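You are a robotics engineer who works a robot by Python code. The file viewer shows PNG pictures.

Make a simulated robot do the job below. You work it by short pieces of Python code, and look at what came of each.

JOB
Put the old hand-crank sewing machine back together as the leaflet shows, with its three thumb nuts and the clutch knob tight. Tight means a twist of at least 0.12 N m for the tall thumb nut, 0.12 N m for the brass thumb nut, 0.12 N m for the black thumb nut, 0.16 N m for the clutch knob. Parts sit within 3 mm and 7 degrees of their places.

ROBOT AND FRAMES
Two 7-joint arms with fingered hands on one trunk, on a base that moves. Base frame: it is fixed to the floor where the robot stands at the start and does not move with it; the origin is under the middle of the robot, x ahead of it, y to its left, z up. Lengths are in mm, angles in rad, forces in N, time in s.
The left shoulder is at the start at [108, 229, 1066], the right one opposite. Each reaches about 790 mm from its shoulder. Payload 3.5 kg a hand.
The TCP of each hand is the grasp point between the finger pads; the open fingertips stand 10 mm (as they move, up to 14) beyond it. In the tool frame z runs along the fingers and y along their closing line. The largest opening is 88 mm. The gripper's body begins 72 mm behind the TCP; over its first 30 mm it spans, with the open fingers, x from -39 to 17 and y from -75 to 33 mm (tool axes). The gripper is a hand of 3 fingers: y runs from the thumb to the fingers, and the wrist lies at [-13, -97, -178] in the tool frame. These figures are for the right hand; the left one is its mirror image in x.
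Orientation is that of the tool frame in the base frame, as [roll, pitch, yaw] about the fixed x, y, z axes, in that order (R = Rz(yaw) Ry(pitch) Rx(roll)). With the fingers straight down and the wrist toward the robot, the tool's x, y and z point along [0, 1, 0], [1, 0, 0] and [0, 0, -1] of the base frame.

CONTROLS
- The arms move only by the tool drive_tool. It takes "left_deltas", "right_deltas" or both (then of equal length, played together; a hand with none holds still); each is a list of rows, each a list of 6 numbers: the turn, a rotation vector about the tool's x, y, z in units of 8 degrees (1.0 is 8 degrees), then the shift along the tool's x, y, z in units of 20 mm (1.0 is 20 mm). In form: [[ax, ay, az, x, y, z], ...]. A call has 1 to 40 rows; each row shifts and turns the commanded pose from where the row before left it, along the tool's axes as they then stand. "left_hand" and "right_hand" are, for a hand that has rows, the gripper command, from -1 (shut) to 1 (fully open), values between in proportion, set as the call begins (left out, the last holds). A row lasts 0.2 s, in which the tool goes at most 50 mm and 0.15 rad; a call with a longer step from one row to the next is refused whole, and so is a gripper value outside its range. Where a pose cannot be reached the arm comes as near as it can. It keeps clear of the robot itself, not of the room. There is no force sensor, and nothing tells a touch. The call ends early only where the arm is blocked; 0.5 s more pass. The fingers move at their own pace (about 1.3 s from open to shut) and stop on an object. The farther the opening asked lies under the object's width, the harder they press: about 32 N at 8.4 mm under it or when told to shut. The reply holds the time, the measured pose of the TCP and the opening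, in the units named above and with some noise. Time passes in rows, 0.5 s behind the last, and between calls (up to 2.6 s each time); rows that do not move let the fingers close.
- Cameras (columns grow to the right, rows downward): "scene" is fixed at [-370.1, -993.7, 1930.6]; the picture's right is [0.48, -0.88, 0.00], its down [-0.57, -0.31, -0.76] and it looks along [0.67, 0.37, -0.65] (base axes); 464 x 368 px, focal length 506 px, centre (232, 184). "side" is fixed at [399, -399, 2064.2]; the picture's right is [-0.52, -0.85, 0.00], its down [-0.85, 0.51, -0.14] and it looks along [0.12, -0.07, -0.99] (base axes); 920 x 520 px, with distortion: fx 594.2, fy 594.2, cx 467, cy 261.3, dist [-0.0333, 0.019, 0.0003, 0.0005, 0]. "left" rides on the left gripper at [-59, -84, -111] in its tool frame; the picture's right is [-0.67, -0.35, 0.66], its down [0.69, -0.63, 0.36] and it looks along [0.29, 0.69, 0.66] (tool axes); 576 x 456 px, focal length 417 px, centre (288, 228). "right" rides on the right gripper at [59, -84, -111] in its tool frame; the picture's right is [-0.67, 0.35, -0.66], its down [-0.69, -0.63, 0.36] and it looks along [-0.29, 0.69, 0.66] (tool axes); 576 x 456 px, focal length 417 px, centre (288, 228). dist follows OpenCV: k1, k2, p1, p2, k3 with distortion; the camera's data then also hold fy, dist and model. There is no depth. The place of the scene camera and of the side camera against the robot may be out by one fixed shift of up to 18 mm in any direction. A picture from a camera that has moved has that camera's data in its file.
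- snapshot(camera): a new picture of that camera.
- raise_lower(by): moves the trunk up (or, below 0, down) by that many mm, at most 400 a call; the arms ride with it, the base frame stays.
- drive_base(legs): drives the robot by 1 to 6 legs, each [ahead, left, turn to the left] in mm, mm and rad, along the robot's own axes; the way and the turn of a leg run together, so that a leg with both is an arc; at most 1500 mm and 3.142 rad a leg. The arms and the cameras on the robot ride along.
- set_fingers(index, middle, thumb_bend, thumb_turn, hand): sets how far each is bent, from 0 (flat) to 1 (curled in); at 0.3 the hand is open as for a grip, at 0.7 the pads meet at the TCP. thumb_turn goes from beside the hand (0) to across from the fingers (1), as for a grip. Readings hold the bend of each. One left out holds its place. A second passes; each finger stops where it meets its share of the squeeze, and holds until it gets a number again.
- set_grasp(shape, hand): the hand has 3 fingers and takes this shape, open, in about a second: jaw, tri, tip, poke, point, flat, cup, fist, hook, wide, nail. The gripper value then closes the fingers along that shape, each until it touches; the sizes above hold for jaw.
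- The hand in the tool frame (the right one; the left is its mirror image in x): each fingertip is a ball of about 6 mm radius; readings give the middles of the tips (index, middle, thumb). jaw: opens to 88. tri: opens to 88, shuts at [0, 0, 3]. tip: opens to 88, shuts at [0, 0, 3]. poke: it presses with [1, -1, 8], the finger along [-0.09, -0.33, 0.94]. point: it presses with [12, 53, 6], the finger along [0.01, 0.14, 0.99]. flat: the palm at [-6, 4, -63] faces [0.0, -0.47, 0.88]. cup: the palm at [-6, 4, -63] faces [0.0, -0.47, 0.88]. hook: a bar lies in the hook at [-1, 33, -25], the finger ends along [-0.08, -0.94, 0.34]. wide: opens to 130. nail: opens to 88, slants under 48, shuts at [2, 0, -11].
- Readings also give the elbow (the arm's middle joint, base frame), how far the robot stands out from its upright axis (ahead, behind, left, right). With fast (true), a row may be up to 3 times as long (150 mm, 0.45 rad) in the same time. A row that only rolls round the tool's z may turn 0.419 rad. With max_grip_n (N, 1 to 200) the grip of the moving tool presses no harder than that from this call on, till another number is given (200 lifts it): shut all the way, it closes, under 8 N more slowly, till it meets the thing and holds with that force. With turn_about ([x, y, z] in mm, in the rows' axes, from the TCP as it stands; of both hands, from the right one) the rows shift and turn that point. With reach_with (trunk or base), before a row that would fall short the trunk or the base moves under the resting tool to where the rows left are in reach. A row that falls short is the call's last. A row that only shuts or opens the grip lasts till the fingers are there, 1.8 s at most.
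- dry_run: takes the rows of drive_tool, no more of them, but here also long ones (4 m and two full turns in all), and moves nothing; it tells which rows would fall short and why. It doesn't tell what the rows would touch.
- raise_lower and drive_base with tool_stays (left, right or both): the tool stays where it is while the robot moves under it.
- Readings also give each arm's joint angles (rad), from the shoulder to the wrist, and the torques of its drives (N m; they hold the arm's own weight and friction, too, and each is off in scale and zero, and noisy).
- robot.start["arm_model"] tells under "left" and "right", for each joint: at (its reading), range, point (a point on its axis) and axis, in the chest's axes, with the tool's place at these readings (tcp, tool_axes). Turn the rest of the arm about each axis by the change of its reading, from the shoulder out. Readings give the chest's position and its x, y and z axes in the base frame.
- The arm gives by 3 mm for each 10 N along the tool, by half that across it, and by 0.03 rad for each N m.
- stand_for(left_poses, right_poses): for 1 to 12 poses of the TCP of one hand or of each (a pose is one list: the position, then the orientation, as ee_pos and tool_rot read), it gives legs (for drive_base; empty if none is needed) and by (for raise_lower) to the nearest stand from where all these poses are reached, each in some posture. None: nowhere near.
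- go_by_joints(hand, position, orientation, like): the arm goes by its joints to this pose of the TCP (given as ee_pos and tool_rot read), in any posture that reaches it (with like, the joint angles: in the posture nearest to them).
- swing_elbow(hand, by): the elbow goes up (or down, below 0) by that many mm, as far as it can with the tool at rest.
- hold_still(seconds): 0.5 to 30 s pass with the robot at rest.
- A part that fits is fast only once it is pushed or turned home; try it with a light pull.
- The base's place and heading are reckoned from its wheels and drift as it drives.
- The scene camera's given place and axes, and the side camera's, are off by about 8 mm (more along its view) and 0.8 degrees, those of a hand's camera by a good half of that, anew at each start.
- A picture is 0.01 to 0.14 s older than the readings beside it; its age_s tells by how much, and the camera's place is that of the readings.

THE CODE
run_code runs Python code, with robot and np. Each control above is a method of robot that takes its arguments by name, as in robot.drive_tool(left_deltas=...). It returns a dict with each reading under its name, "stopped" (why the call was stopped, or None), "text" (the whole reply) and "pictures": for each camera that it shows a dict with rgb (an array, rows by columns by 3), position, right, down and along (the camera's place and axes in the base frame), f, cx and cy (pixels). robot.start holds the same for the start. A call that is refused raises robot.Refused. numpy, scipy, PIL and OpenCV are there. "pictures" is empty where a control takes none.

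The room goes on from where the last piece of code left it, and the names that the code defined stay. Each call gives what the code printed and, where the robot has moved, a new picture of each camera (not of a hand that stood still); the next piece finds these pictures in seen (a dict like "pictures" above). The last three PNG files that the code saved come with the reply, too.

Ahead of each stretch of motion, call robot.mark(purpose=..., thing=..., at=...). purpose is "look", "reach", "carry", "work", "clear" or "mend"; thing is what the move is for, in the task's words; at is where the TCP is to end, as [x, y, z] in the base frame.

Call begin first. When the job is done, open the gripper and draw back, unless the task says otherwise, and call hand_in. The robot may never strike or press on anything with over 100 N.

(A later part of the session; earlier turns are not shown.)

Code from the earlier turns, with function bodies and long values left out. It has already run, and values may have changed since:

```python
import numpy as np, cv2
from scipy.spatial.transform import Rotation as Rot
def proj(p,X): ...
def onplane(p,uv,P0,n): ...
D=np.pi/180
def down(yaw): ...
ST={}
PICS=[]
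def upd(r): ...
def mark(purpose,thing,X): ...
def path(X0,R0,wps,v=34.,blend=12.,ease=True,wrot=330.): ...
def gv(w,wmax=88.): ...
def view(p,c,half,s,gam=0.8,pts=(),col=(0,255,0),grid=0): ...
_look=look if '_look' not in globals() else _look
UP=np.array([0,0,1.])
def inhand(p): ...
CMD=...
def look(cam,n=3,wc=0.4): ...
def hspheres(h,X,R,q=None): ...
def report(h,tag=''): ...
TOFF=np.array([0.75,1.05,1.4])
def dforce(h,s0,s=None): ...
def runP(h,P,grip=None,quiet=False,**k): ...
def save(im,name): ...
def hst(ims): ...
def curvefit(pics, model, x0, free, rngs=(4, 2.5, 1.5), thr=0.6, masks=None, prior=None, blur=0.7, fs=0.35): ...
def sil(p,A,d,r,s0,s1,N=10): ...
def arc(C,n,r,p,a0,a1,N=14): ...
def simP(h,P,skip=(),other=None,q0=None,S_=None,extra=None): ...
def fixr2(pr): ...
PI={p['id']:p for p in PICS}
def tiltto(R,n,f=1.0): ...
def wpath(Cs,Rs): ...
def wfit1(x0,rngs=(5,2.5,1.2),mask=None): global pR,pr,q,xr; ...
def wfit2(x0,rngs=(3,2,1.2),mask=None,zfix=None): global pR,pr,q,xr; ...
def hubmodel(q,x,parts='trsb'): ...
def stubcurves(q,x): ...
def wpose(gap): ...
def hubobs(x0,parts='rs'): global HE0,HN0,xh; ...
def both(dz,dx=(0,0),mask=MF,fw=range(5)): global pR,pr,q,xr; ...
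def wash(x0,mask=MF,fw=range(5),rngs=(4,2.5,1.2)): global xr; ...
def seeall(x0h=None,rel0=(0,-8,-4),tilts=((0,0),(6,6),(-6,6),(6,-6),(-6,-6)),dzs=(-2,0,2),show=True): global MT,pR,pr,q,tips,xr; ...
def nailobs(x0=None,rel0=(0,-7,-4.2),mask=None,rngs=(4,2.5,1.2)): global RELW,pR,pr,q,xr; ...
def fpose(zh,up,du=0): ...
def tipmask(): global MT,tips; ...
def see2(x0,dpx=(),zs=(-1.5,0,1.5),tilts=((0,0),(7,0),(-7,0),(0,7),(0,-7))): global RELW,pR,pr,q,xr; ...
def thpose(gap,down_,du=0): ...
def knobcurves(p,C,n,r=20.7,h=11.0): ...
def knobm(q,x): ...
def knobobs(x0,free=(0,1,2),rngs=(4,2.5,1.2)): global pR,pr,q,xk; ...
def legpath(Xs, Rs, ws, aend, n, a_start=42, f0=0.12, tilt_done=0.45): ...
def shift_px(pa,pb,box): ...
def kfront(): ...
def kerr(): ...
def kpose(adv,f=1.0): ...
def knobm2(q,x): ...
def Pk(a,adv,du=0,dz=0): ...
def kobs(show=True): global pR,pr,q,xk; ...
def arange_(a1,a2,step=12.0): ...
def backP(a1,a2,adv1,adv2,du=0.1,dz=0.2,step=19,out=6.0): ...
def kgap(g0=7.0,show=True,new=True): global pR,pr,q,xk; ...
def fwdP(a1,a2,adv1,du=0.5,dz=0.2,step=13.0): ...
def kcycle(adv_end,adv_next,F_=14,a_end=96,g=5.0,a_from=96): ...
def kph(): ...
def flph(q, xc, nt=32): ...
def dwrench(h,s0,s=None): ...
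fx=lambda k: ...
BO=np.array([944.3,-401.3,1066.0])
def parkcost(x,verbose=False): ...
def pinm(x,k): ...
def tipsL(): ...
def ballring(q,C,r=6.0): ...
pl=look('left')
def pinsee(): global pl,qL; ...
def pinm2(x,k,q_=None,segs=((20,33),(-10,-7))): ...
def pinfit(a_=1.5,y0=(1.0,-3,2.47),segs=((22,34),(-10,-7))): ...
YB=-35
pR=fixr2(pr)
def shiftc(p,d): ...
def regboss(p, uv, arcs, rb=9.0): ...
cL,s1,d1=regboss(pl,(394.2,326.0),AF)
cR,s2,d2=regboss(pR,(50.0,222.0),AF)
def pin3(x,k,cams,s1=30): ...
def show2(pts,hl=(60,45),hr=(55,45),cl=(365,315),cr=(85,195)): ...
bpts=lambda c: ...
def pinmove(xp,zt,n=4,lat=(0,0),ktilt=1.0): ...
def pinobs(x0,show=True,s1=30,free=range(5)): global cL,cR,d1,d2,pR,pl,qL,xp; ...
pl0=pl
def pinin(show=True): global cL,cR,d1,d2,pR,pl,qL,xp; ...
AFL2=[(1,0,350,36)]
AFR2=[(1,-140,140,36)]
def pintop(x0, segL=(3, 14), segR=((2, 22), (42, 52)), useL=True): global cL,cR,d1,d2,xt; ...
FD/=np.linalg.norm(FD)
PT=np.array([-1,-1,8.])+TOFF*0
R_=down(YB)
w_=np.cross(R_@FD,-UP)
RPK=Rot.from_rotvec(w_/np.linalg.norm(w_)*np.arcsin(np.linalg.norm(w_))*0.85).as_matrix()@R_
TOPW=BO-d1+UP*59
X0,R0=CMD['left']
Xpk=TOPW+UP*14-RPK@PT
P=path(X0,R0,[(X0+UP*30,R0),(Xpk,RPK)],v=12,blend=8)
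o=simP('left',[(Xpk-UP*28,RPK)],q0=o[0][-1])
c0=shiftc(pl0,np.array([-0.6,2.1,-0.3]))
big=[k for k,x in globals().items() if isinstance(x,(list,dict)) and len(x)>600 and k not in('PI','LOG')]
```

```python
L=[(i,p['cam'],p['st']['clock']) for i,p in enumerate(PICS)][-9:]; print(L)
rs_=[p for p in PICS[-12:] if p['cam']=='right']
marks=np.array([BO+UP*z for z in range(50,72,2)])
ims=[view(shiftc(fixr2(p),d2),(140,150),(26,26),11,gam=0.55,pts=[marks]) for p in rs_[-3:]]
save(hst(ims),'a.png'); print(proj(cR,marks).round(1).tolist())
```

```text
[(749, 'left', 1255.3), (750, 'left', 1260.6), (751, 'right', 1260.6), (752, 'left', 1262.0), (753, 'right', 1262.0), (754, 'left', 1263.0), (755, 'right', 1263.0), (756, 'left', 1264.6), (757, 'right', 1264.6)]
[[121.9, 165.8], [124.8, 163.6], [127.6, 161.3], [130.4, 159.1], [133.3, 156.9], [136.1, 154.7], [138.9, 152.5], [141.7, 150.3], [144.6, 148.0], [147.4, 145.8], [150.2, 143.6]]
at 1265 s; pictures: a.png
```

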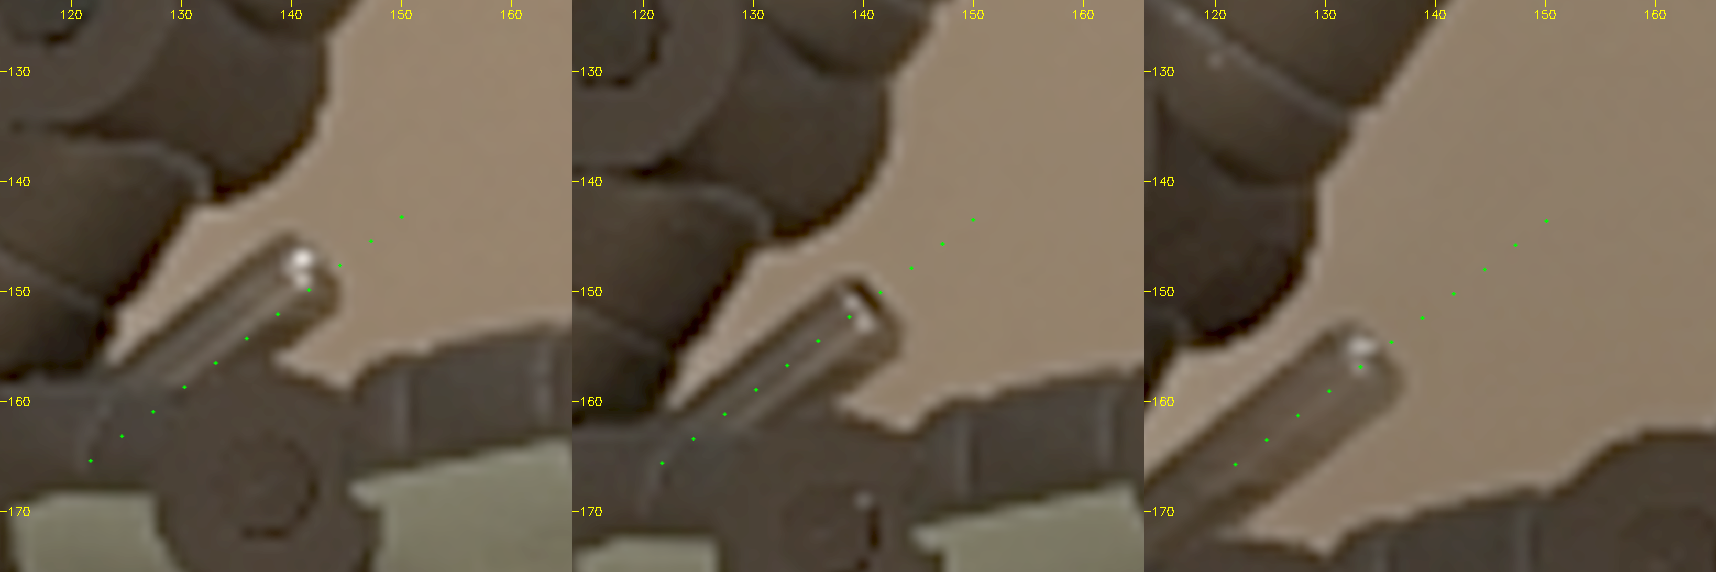

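```python
mark('work','spool pin',CMD['left'][0]-UP*7)
upd(robot.set_fingers(thumb_bend=0.715,hand='left')); S0=dict(ST); report('left')
pl=look('left'); pR=fixr2(look('right')); print(ST['left_fingertips'],ST['left_bend']); pintop([0,0,59])
```

```text
left t 1265.6 cmd [ 945.1 -406.5 1102.7] rd [ 0.2 -0.7  0. ] G [-2.1 -0.6  0.7] rot [-0.1  0.2 -0. ] w 0.0 F [-0.4  0.4  0.1] t567 [-0.03  0.03  0.01]
[[-5.2, 4.3, 2.8], [8.4, 1.9, 2.0], [1.1, -8.5, 2.7]] [0.71, 0.71, 0.68, 1.0]
pin lean,top,offset [ 0.3  -3.15 59.17  0.29 -0.1 ] (58, 0.22) [0.1 2.3 0.2] [0.9 0.2 1.2]
at 1266 s; pictures: scene, side, a.png
```

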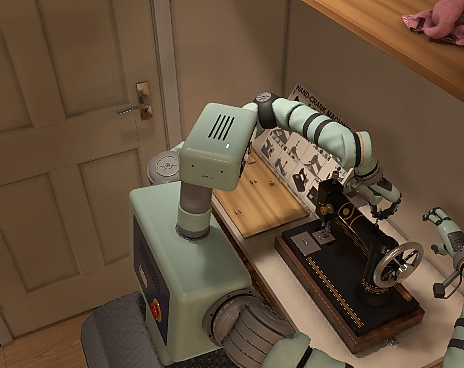

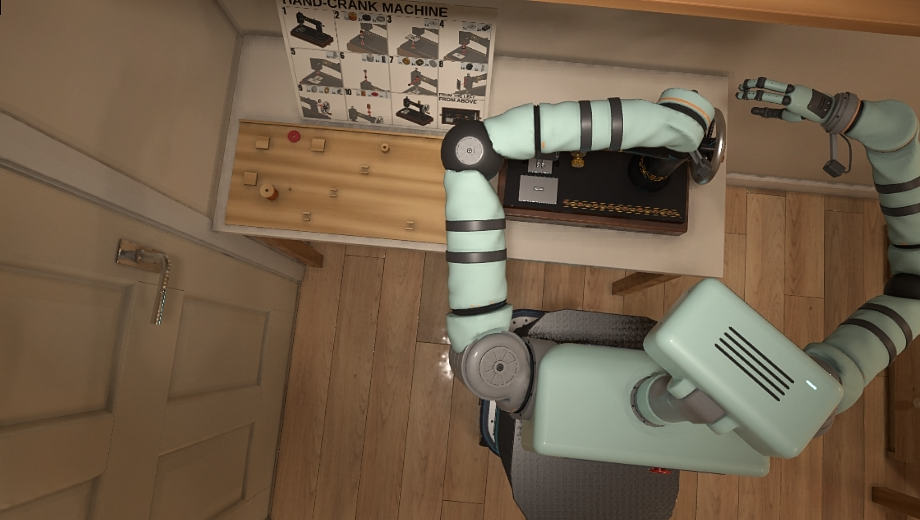

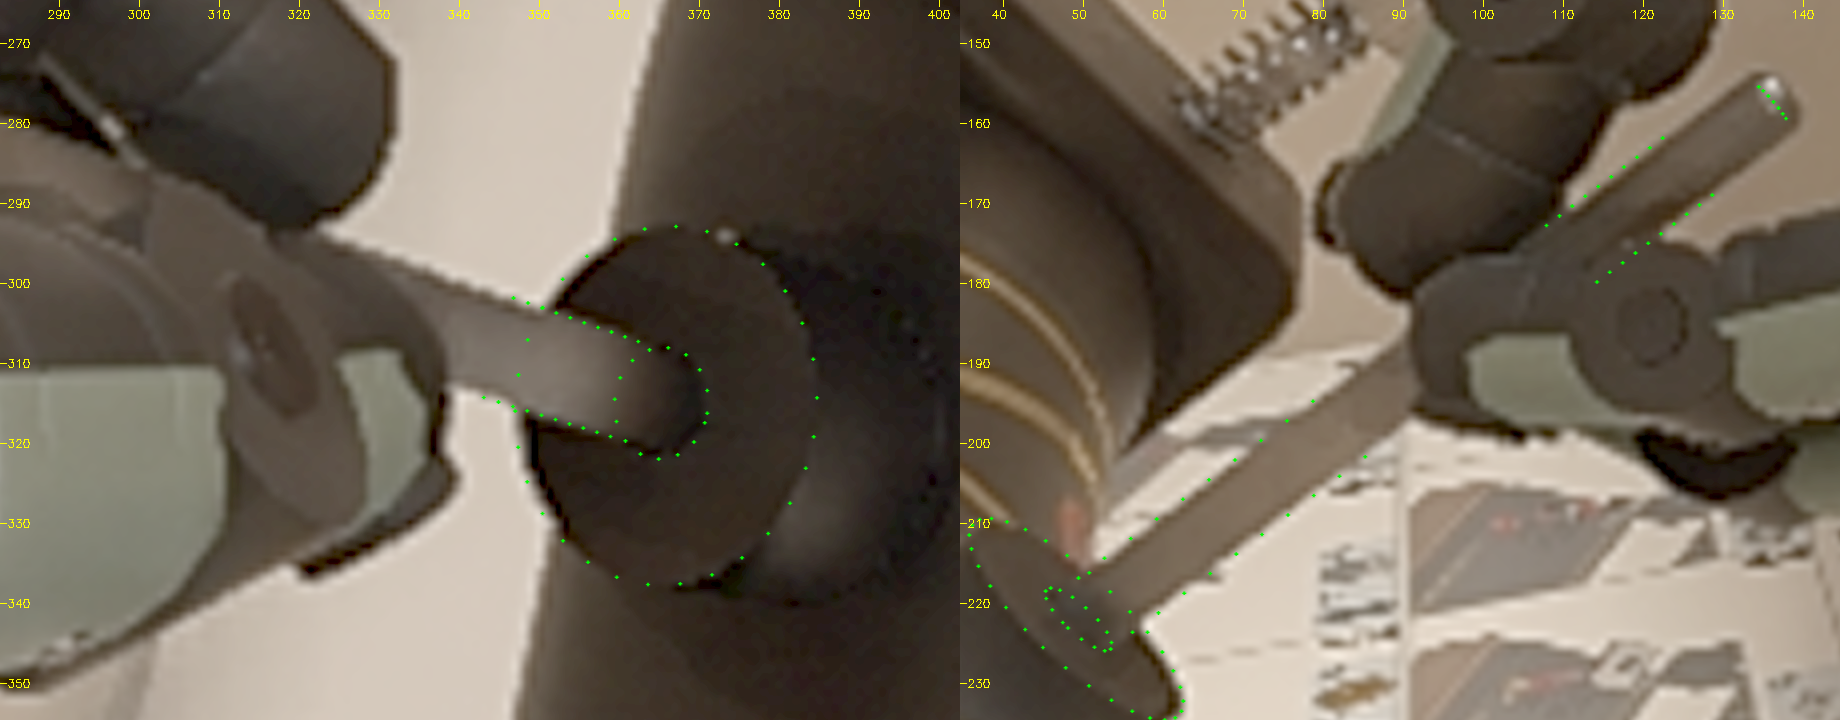

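```python
X0,R0=CMD['left']
runP('left',[(X0+np.array(d_),R0) for d_ in ([0,1.0,0],[0,1.7,-0.5],[0,1.7,-2.5],[0,1.7,-5],[0,1.7,-7.5])]); print(dforce('left',S0))
pl=look('left'); pR=fixr2(look('right')); print(ST['left_fingertips'],ST['left_bend']); pintop([0,0,56],segL=(3,9),segR=((2,16),(38,48)))
```

```text
left t 1267.1 cmd [ 945.1 -404.8 1095.2] rd [-0.1  0.8  1.7] G [0.2 0.3 1.3] rot [-0.2  0.1 -0. ] w 0.0 F [-1.3  1.2  5.4] t567 [ 0.13 -0.03 -0.02]
     q [ 1.84  0.68 -1.19  1.71  1.82 -1.62  1.34]
[-0.9  0.8  5.2]
[[-5.2, 4.3, 2.8], [8.4, 1.9, 2.0], [-0.7, -7.1, 2.8]] [0.71, 0.71, 0.7, 1.0]
pin lean,top,offset [-1.05 -1.25 55.86  0.9  -0.1 ] (49, 0.37) [0.5 1.7 0.4] [0.4 0.3 1.3]
at 1267 s; pictures: scene, left, side, a.png
```

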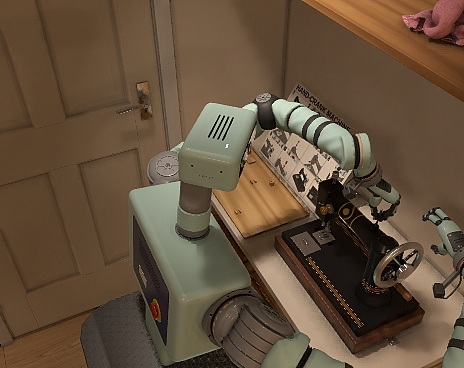

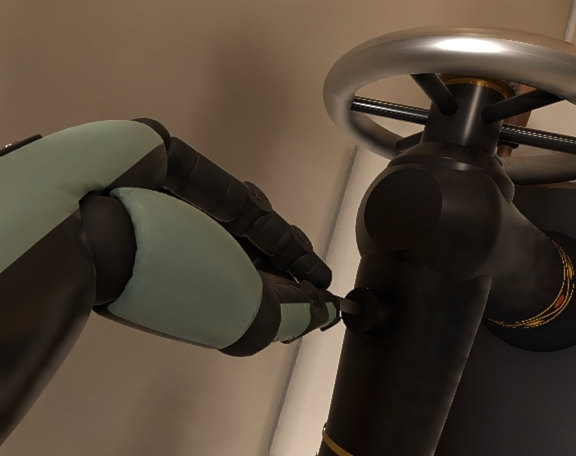

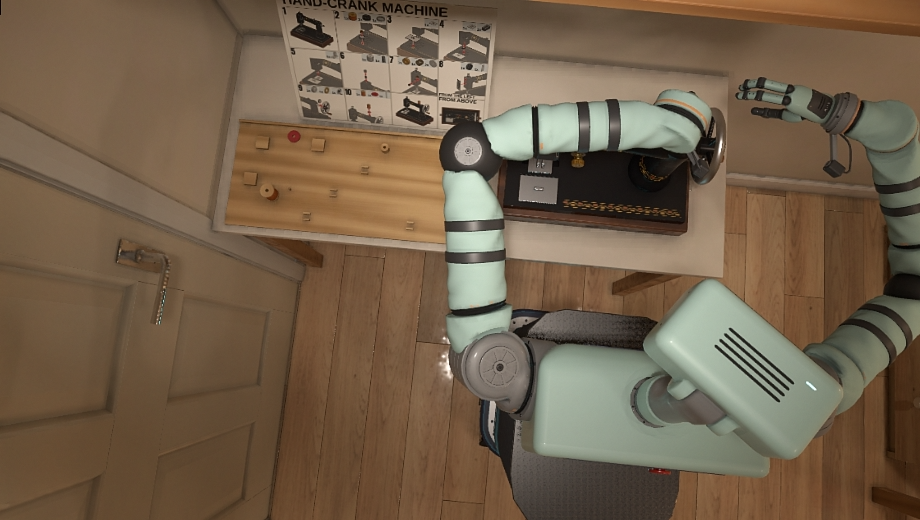

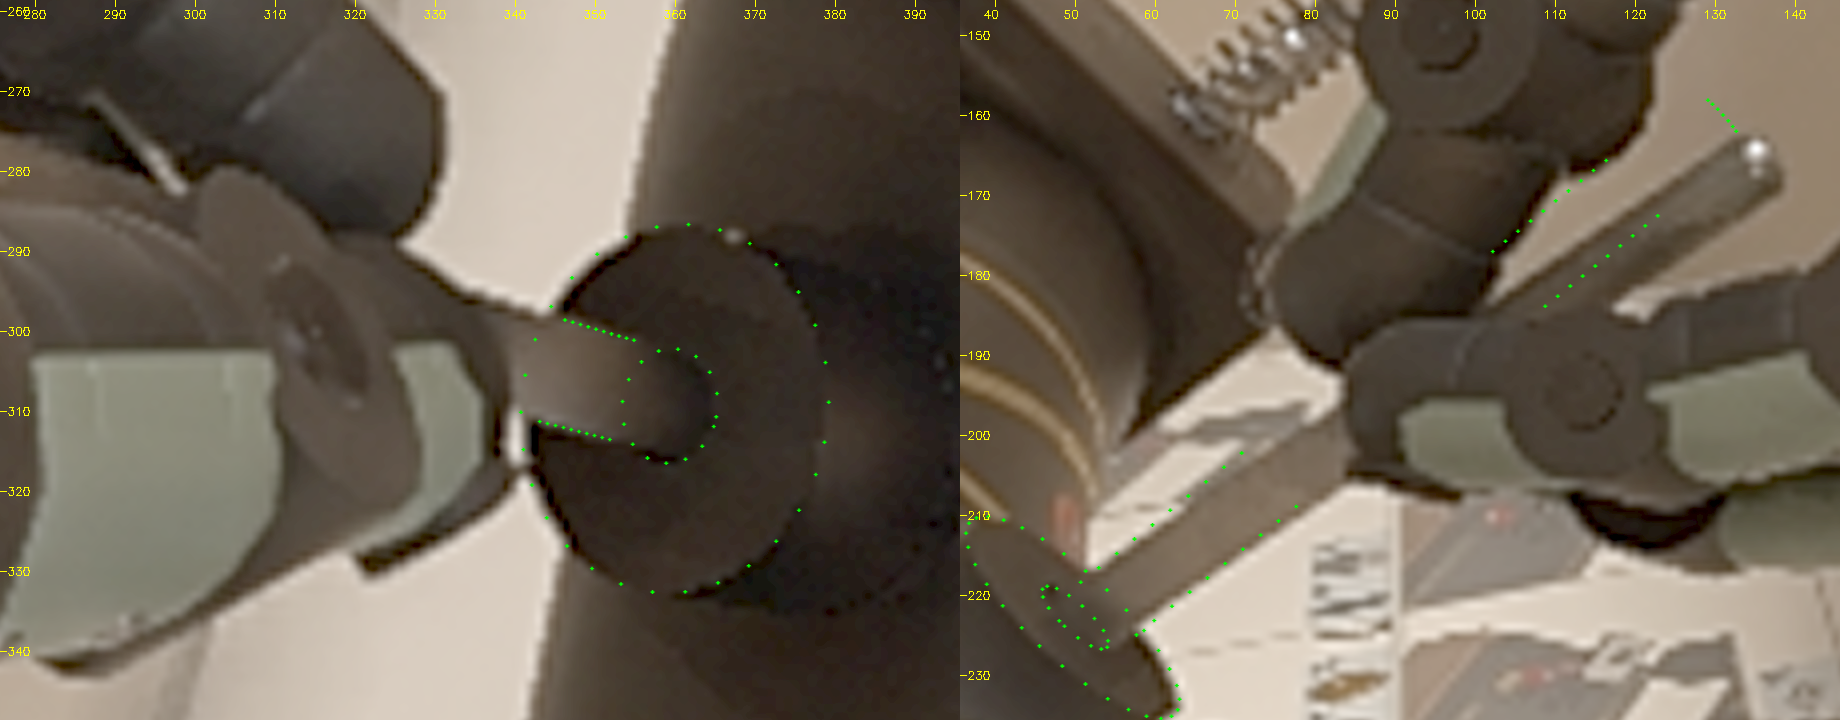

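```python
pintop([4.5,-2,57],segL=(3,9),segR=((2,16),(38,50)))
```

```text
pin lean,top,offset [ 3.99 -0.61 56.57  0.33 -0.2 ] (61, 0.17) [0.5 1.6 0.5] [0.4 0.3 1.3]
at 1267 s; pictures: a.png
```

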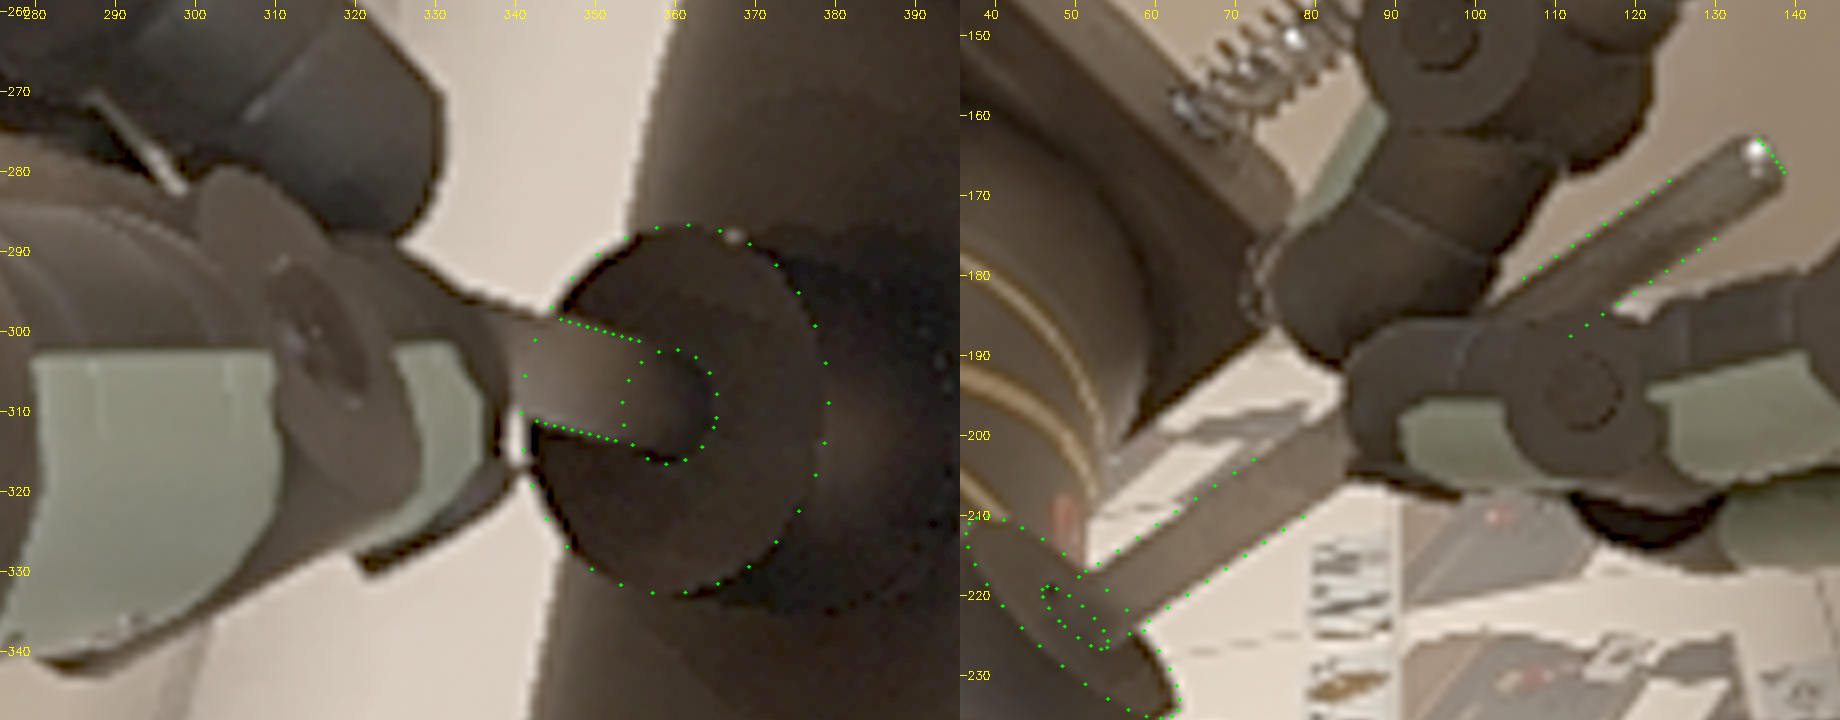

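```python
X0,R0=CMD['left']; mark('work','spool pin',X0-UP*7)
runP('left',[(X0+np.array(d_),R0) for d_ in ([-1.2,0.1,0],[-2.2,0.3,-0.7],[-2.4,0.3,-2.8],[-2.4,0.3,-5],[-2.4,0.3,-7])]); print(dforce('left',S0))
pl=look('left'); pR=fixr2(look('right')); print(ST['left_fingertips'],ST['left_bend']); pintop([0.5,0,52],segL=(1,5),segR=((2,10),(34,45)))
```

```text
left t 1268.6 cmd [ 942.7 -404.5 1088.2] rd [-0.4  0.4  2.6] G [-1.7 -0.1  2.7] rot [-0.2  0.1 -0. ] w 0.0 F [-0.5  0.4  5.9] t567 [ 0.29 -0.07 -0.03]
     q [ 1.83  0.68 -1.19  1.73  1.8  -1.62  1.36]
[-0.1 -0.1  5.7]
[[-4.9, 3.1, 1.4], [8.4, 1.9, 2.0], [-1.7, -4.6, 2.0]] [0.72, 0.72, 0.71, 1.0]
pin lean,top,offset [ 4.65 13.84 54.52  0.02 -0.61] (50, 0.18) [0.2 2.2 0.3] [0.5 0.3 1.3]
at 1269 s; pictures: scene, left, side, a.png
```

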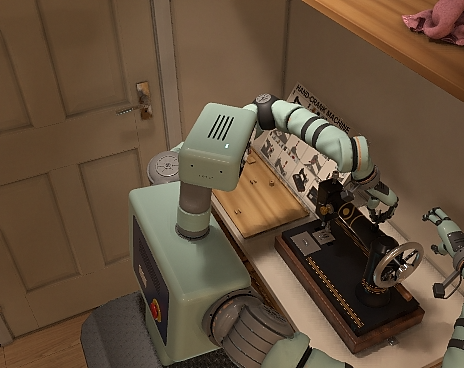

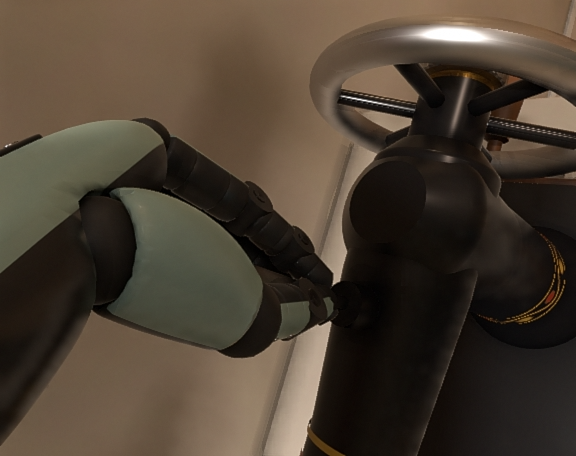

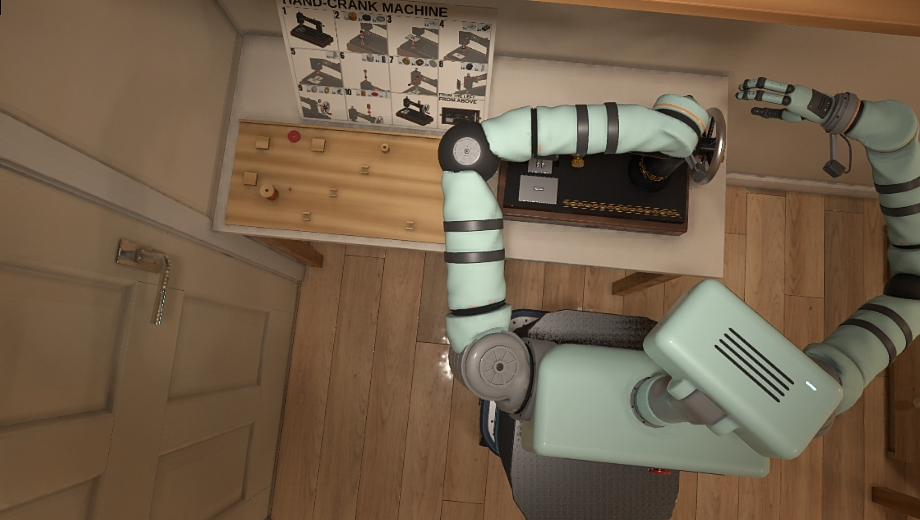

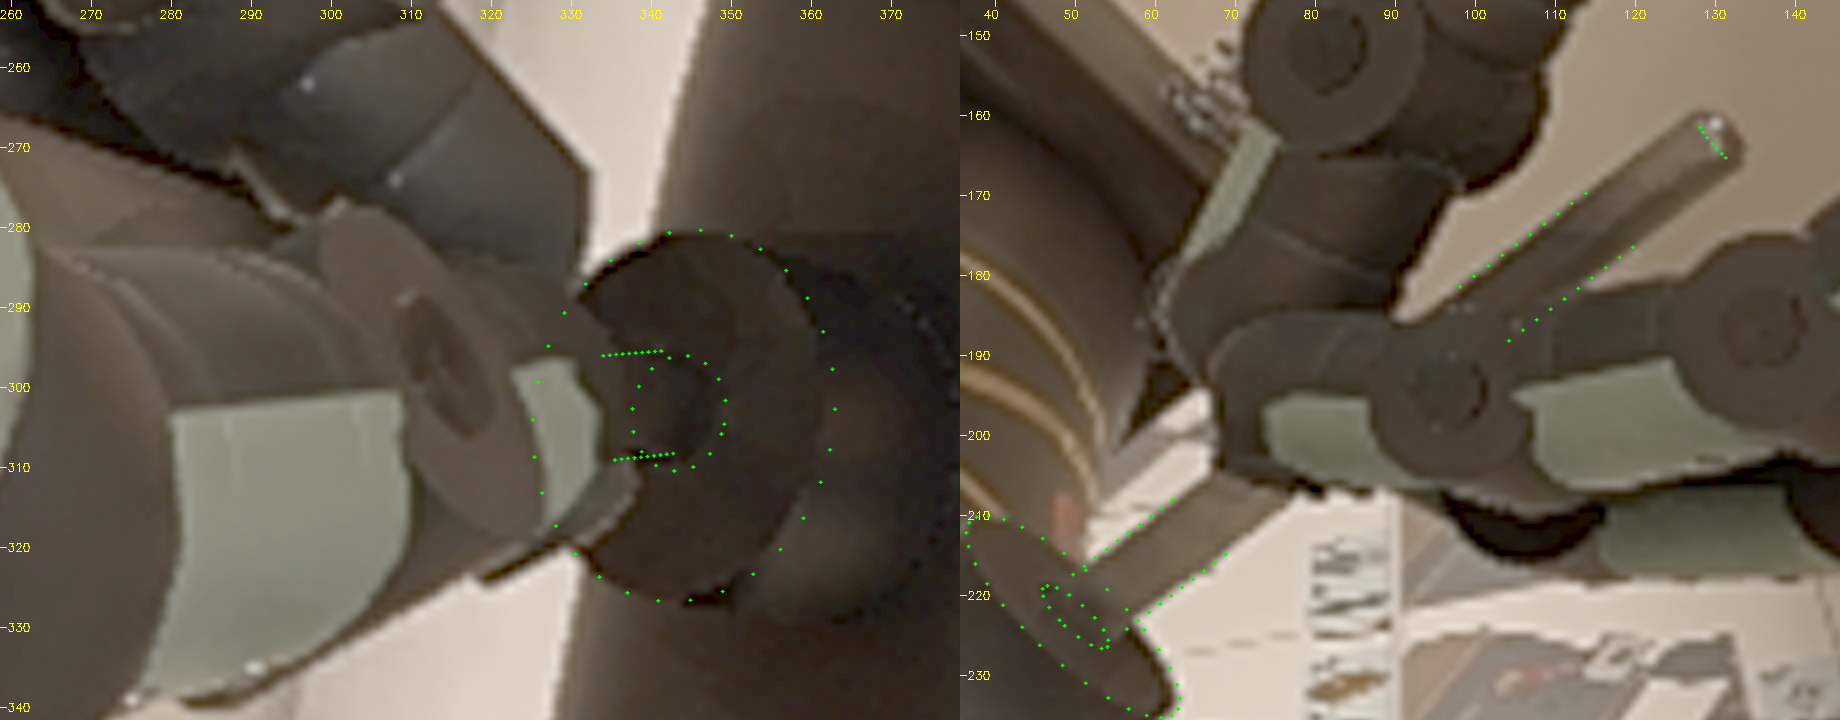

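```python
TOPW=BO-d1+UP*55.5
X0,R0=CMD['left']; Xpk=TOPW+UP*13-RPK@PT
P=[(X0,R0)]+path(X0,R0,[(X0+UP*40+np.array([0.5,0,0]),R0),(Xpk,RPK)],v=16,blend=10)
o=simP('left',P,other=hspheres('right',*CMD['right']))
mark('reach','spool pin',Xpk)
runP('left',P,grip=gv(20),max_grip_n=30)
upd(robot.set_grasp(shape='poke',hand='left')); report('left')
pl=look('left'); pR=fixr2(look('right')); print(ST['left_fingertips'],ST['left_bend']); pintop([1,0,55.5],segL=(3,25),segR=((2,25),(30,50)))
```

```text
left rows 14 err 0.2 dq 0.05 m 0.56 q [ 1.7   0.83 -1.03  1.95  1.48 -1.38  1.43] 
    clear [(15.4, 'pillar', 0, 0), (18.4, 'arm', 0, 0)] other 70
left t 1272.7 cmd [ 944.  -401.4 1142.1] rd [-0.9  0.2  1. ] G [-2.4  1.1  0.8] rot [0.4 0.2 0.1] w 21.5 F [-0.5  0.7  0.8] t567 [ 0.06 -0.02 -0.04]
     q [ 1.72  0.84 -1.03  1.97  1.49 -1.39  1.45]
left t 1274.3 cmd [ 944.  -401.4 1142.1] rd [-0.9  0.2  1. ] G [-2.5  1.1  0.8] rot [0.4 0.2 0.1] w 0.0 F [-0.3 -0.   0.3] t567 [-0.01 -0.05 -0.04]
[[-1.3, 3.1, 3.7], [7.9, -1.8, -33.9], [-9.3, 2.6, -32.7]] [0.71, 0.89, 1.0, 0.94]
pin lean,top,offset [ 0.36 -2.09 56.21  0.22 -0.23] (64, 0.17) [ 0.3  1.7 -0.1] [0.8 0.2 1.3]
at 1274 s; pictures: scene, left, side, a.png
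```

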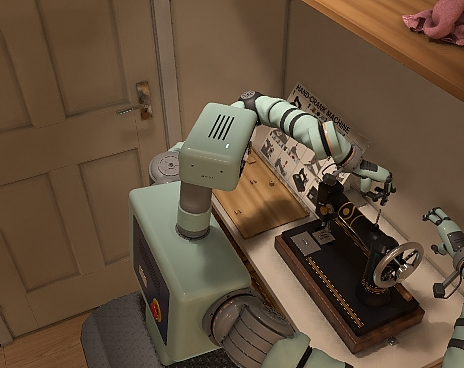

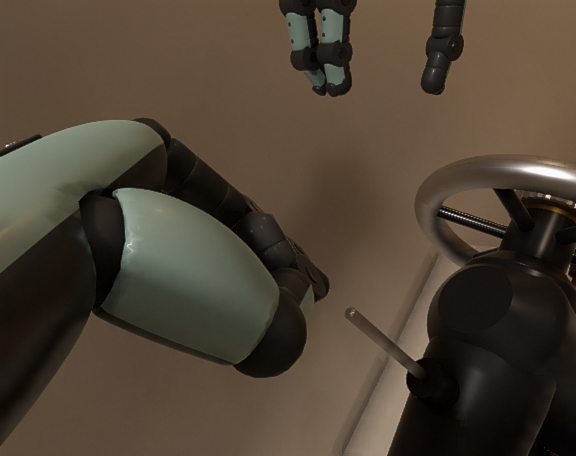

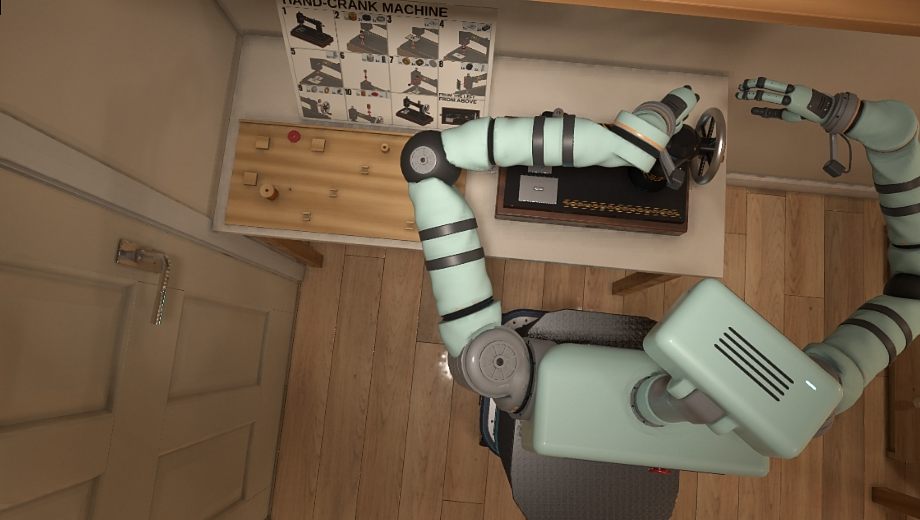

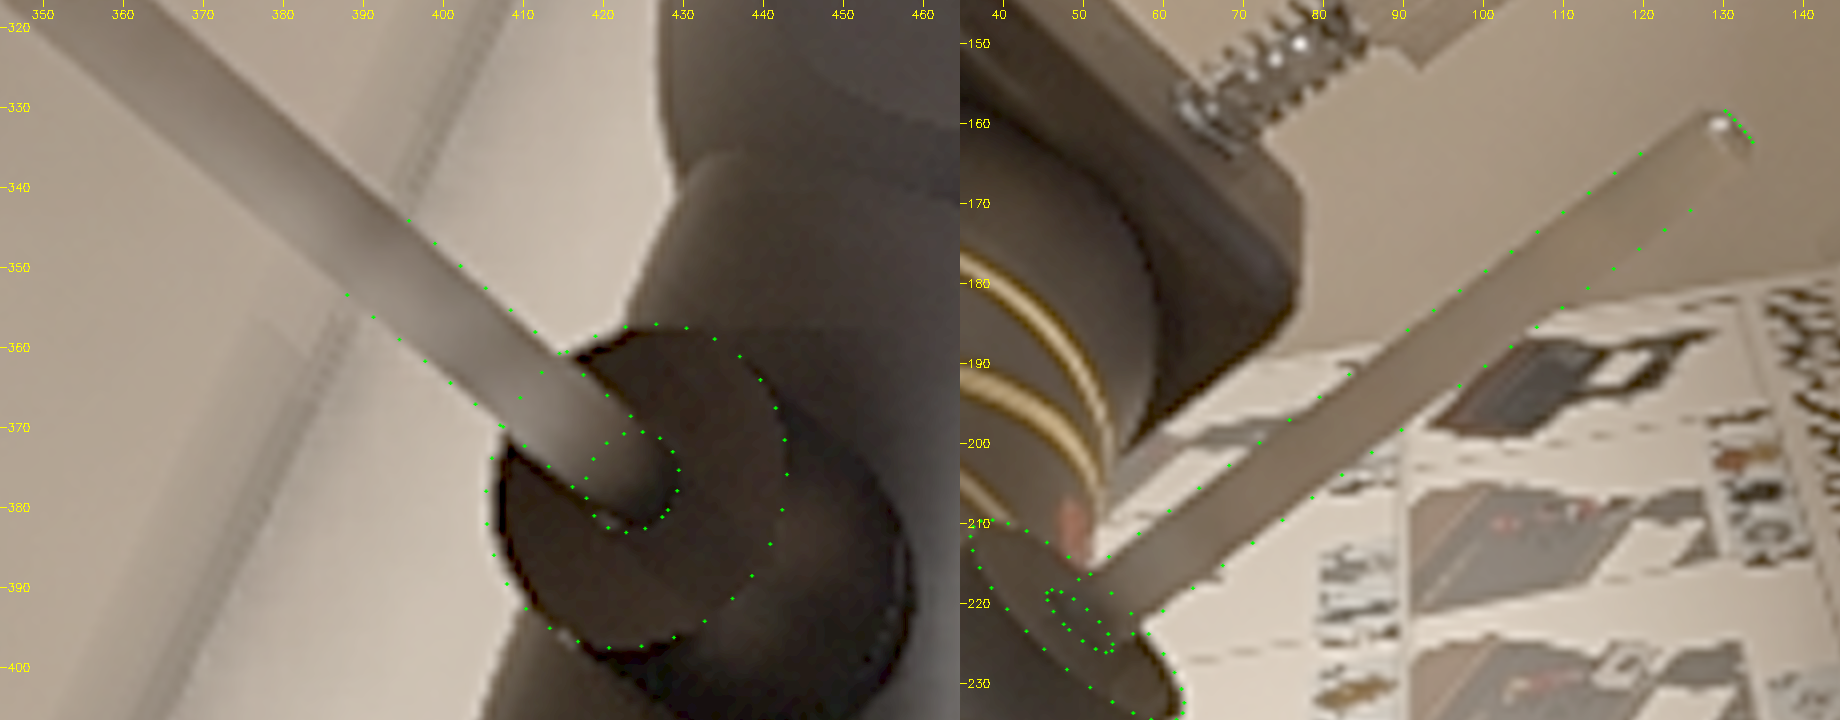

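```python
def tool2w(c):
    qh=inhand(c if 'st' in c else pl); Ct=np.c_[qh['right'],qh['down'],qh['along']]; Cw=np.c_[c['right'],c['down'],c['along']]; R=Cw@np.linalg.inv(Ct); return c['position']-R@qh['position'],R
def ballW():
    qh=inhand(pl); Ct=np.c_[qh['right'],qh['down'],qh['along']]; Cw=np.c_[cL['right'],cL['down'],cL['along']]; R=Cw@np.linalg.inv(Ct); X=cL['position']-R@qh['position']; return X+tipsL()@R.T,X,R
B_,Xw,Rw=ballW(); topc=BO+np.array([xt[3]+xt[0]*D*xt[2],xt[4]+xt[1]*D*xt[2],xt[2]])
print('ball-BO',(B_[0]-BO).round(1),'top-BO',(topc-BO).round(1))
def bm(x,k):
    c=(cR,cL)[k]; C=B_[0]+x[:3]; d=C-c['position']; d/=np.linalg.norm(d); a=np.cross(d,UP); a/=np.linalg.norm(a); b=np.cross(d,a); b*=-np.sign(b[2]); t=np.linspace(*((-75,75),(-60,60))[k],14)[:,None]*D
    return [C+6*(np.cos(t)*b+np.sin(t)*a)]
xb,st_,E=curvefit([cR],bm,[0,0,0.],[0,2],rngs=(4,2,1.2),thr=0.3); print(xb.round(2),st_)
save(hst([view(cL,(325,295),(45,40),10,gam=0.5,pts=[np.r_[ballring(cL,B_[0]+xb),[topc]]]),view(cR,(150,140),(45,40),10,gam=0.55,pts=[np.r_[ballring(cR,B_[0]+xb),[topc]]])]),'a.png')
```

```text
ball-BO [ 2.9 -1.8 72.9] top-BO [ 0.6 -2.3 56.2]
[-1.13  0.    2.86] (11, 0.35)
at 1274 s; pictures: a.png
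```

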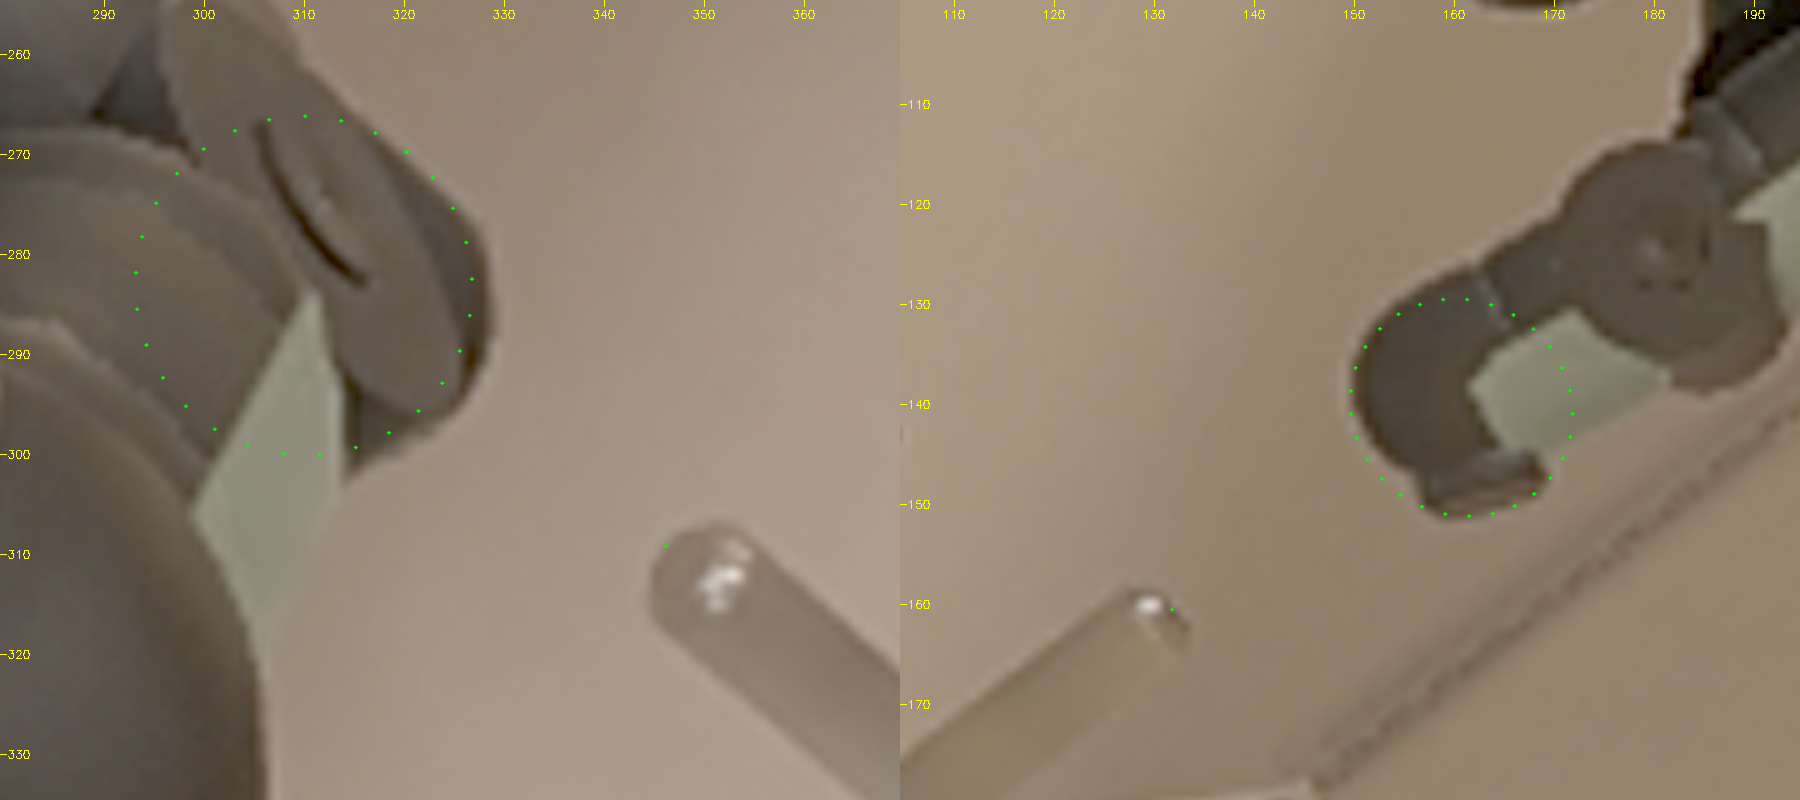

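```python
X0,R0=CMD['left']; S0=dict(ST); XPK0=X0+np.array([-1.2,0.3,0])
mark('work','spool pin',XPK0-UP*21)
runP('left',[(XPK0-UP*z+(X0-XPK0)*max(0,1-z/8),R0) for z in (3,7.5,11,13.5,15.5,17.5,19.5,21)]); print(dforce('left',S0))
pl=look('left'); pR=fixr2(look('right')); print(ST['left_fingertips'],ST['left_bend']); pintop([0,-1,50],segL=(3,20),segR=((2,22),(25,42)))
```

```text
left t 1276.4 cmd [ 942.8 -401.1 1121.1] rd [-2.8  1.4  4. ] G [-2.3  1.9  2.7] rot [ 0.1 -0.2  0.1] w 0.0 F [0.3 0.1 8.1] t567 [ 0.92 -0.25 -0.08]
     q [ 1.67  0.84 -1.04  2.    1.43 -1.37  1.46]
[0.8 0.  7.7]
[[-2.3, 2.1, 3.6], [7.7, -4.1, -38.9], [-5.3, -3.7, -34.1]] [0.7, 0.93, 1.0, 1.0]
pin lean,top,offset [ 2.08 -2.67 50.95  0.25 -0.24] (64, 0.18) [1.  1.9 0.5] [0.5 0.3 1.3]
at 1276 s; pictures: scene, left, side, a.png
```

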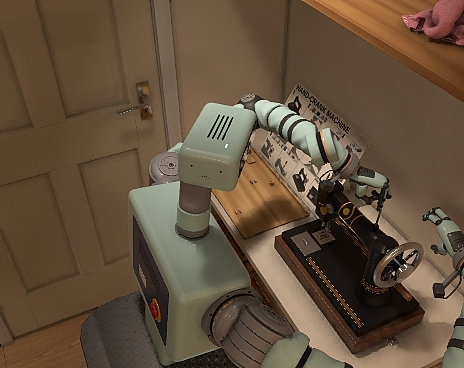

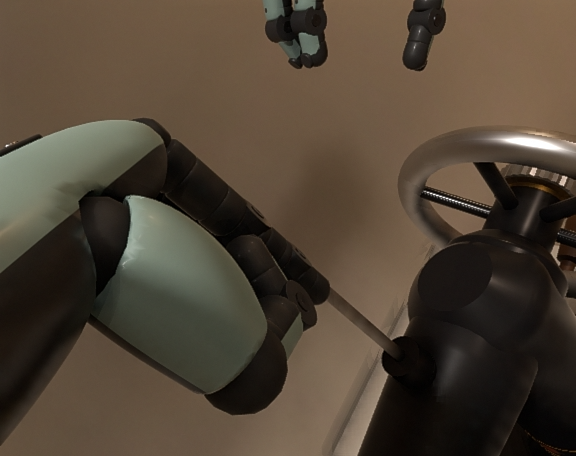

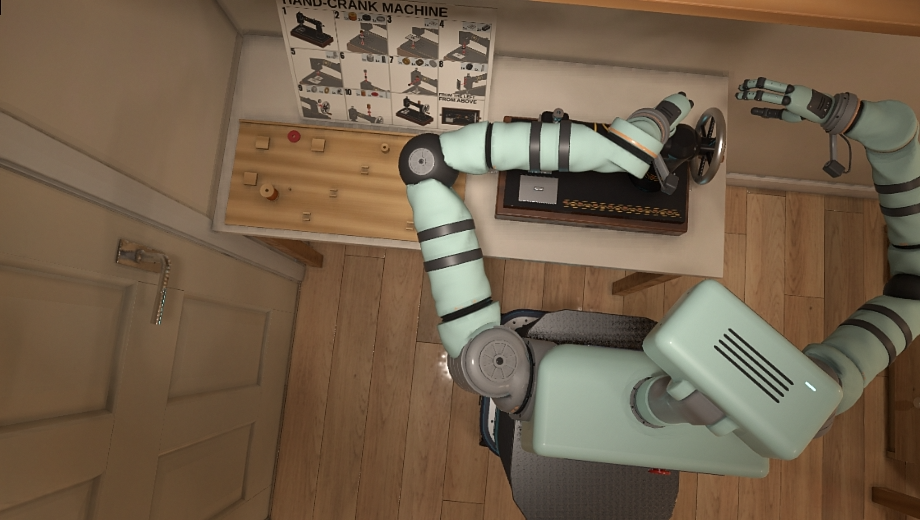

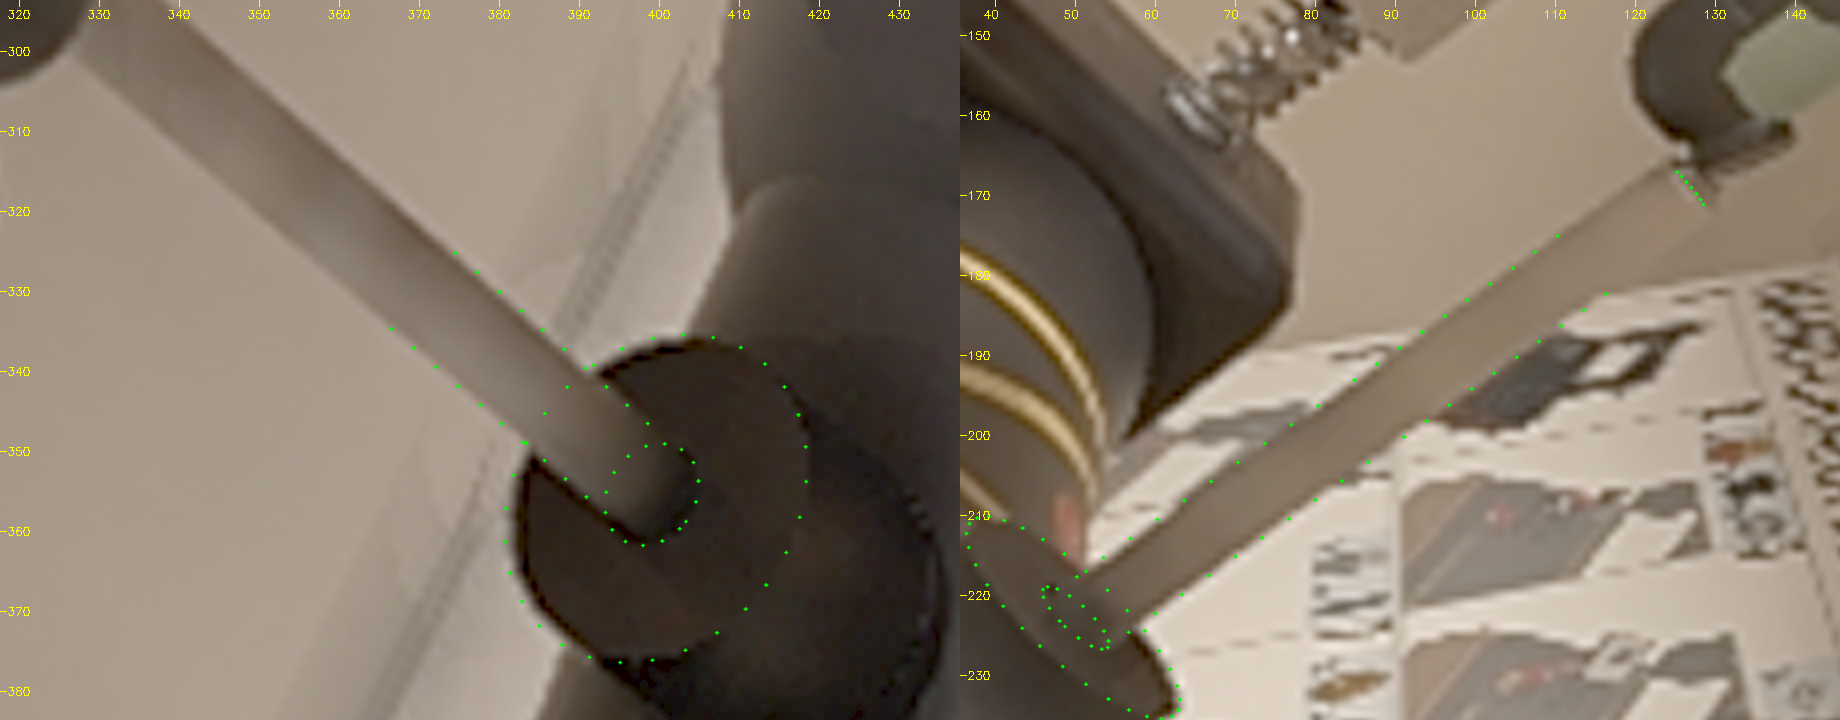

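```python
X0,R0=CMD['left']; mark('work','spool pin',X0-UP*5)
runP('left',[(X0+np.array(d_),R0) for d_ in ([0.3,0,-1.5],[0.6,0,-3.2],[0.8,0,-5])]); print(dforce('left',S0))
pl=look('left'); pR=fixr2(look('right')); print(ST['left_fingertips'],ST['left_bend']); pintop([1.5,-2,49],segL=(3,20),segR=((2,22),(25,42)))
```

```text
left t 1277.1 cmd [ 943.6 -401.1 1116.1] rd [-3.6  0.3  7. ] G [-3.7  1.5  6.3] rot [-0.2 -0.4 -0.1] w 0.0 F [ 0.5  0.1 14. ] t567 [ 1.58 -0.45 -0.22]
     q [ 1.67  0.84 -1.04  2.    1.41 -1.37  1.46]
[ 1.2 -0.  13.5]
[[-1.8, 0.7, 2.4], [7.7, -4.1, -38.9], [-5.3, -3.7, -34.1]] [0.71, 0.93, 1.0, 1.0]
pin lean,top,offset [ 1.49 -3.03 49.98  0.35  0.04] (61, 0.16) [1.8 1.9 1.1] [1.  0.3 1.5]
at 1277 s; pictures: scene, side, a.png
```

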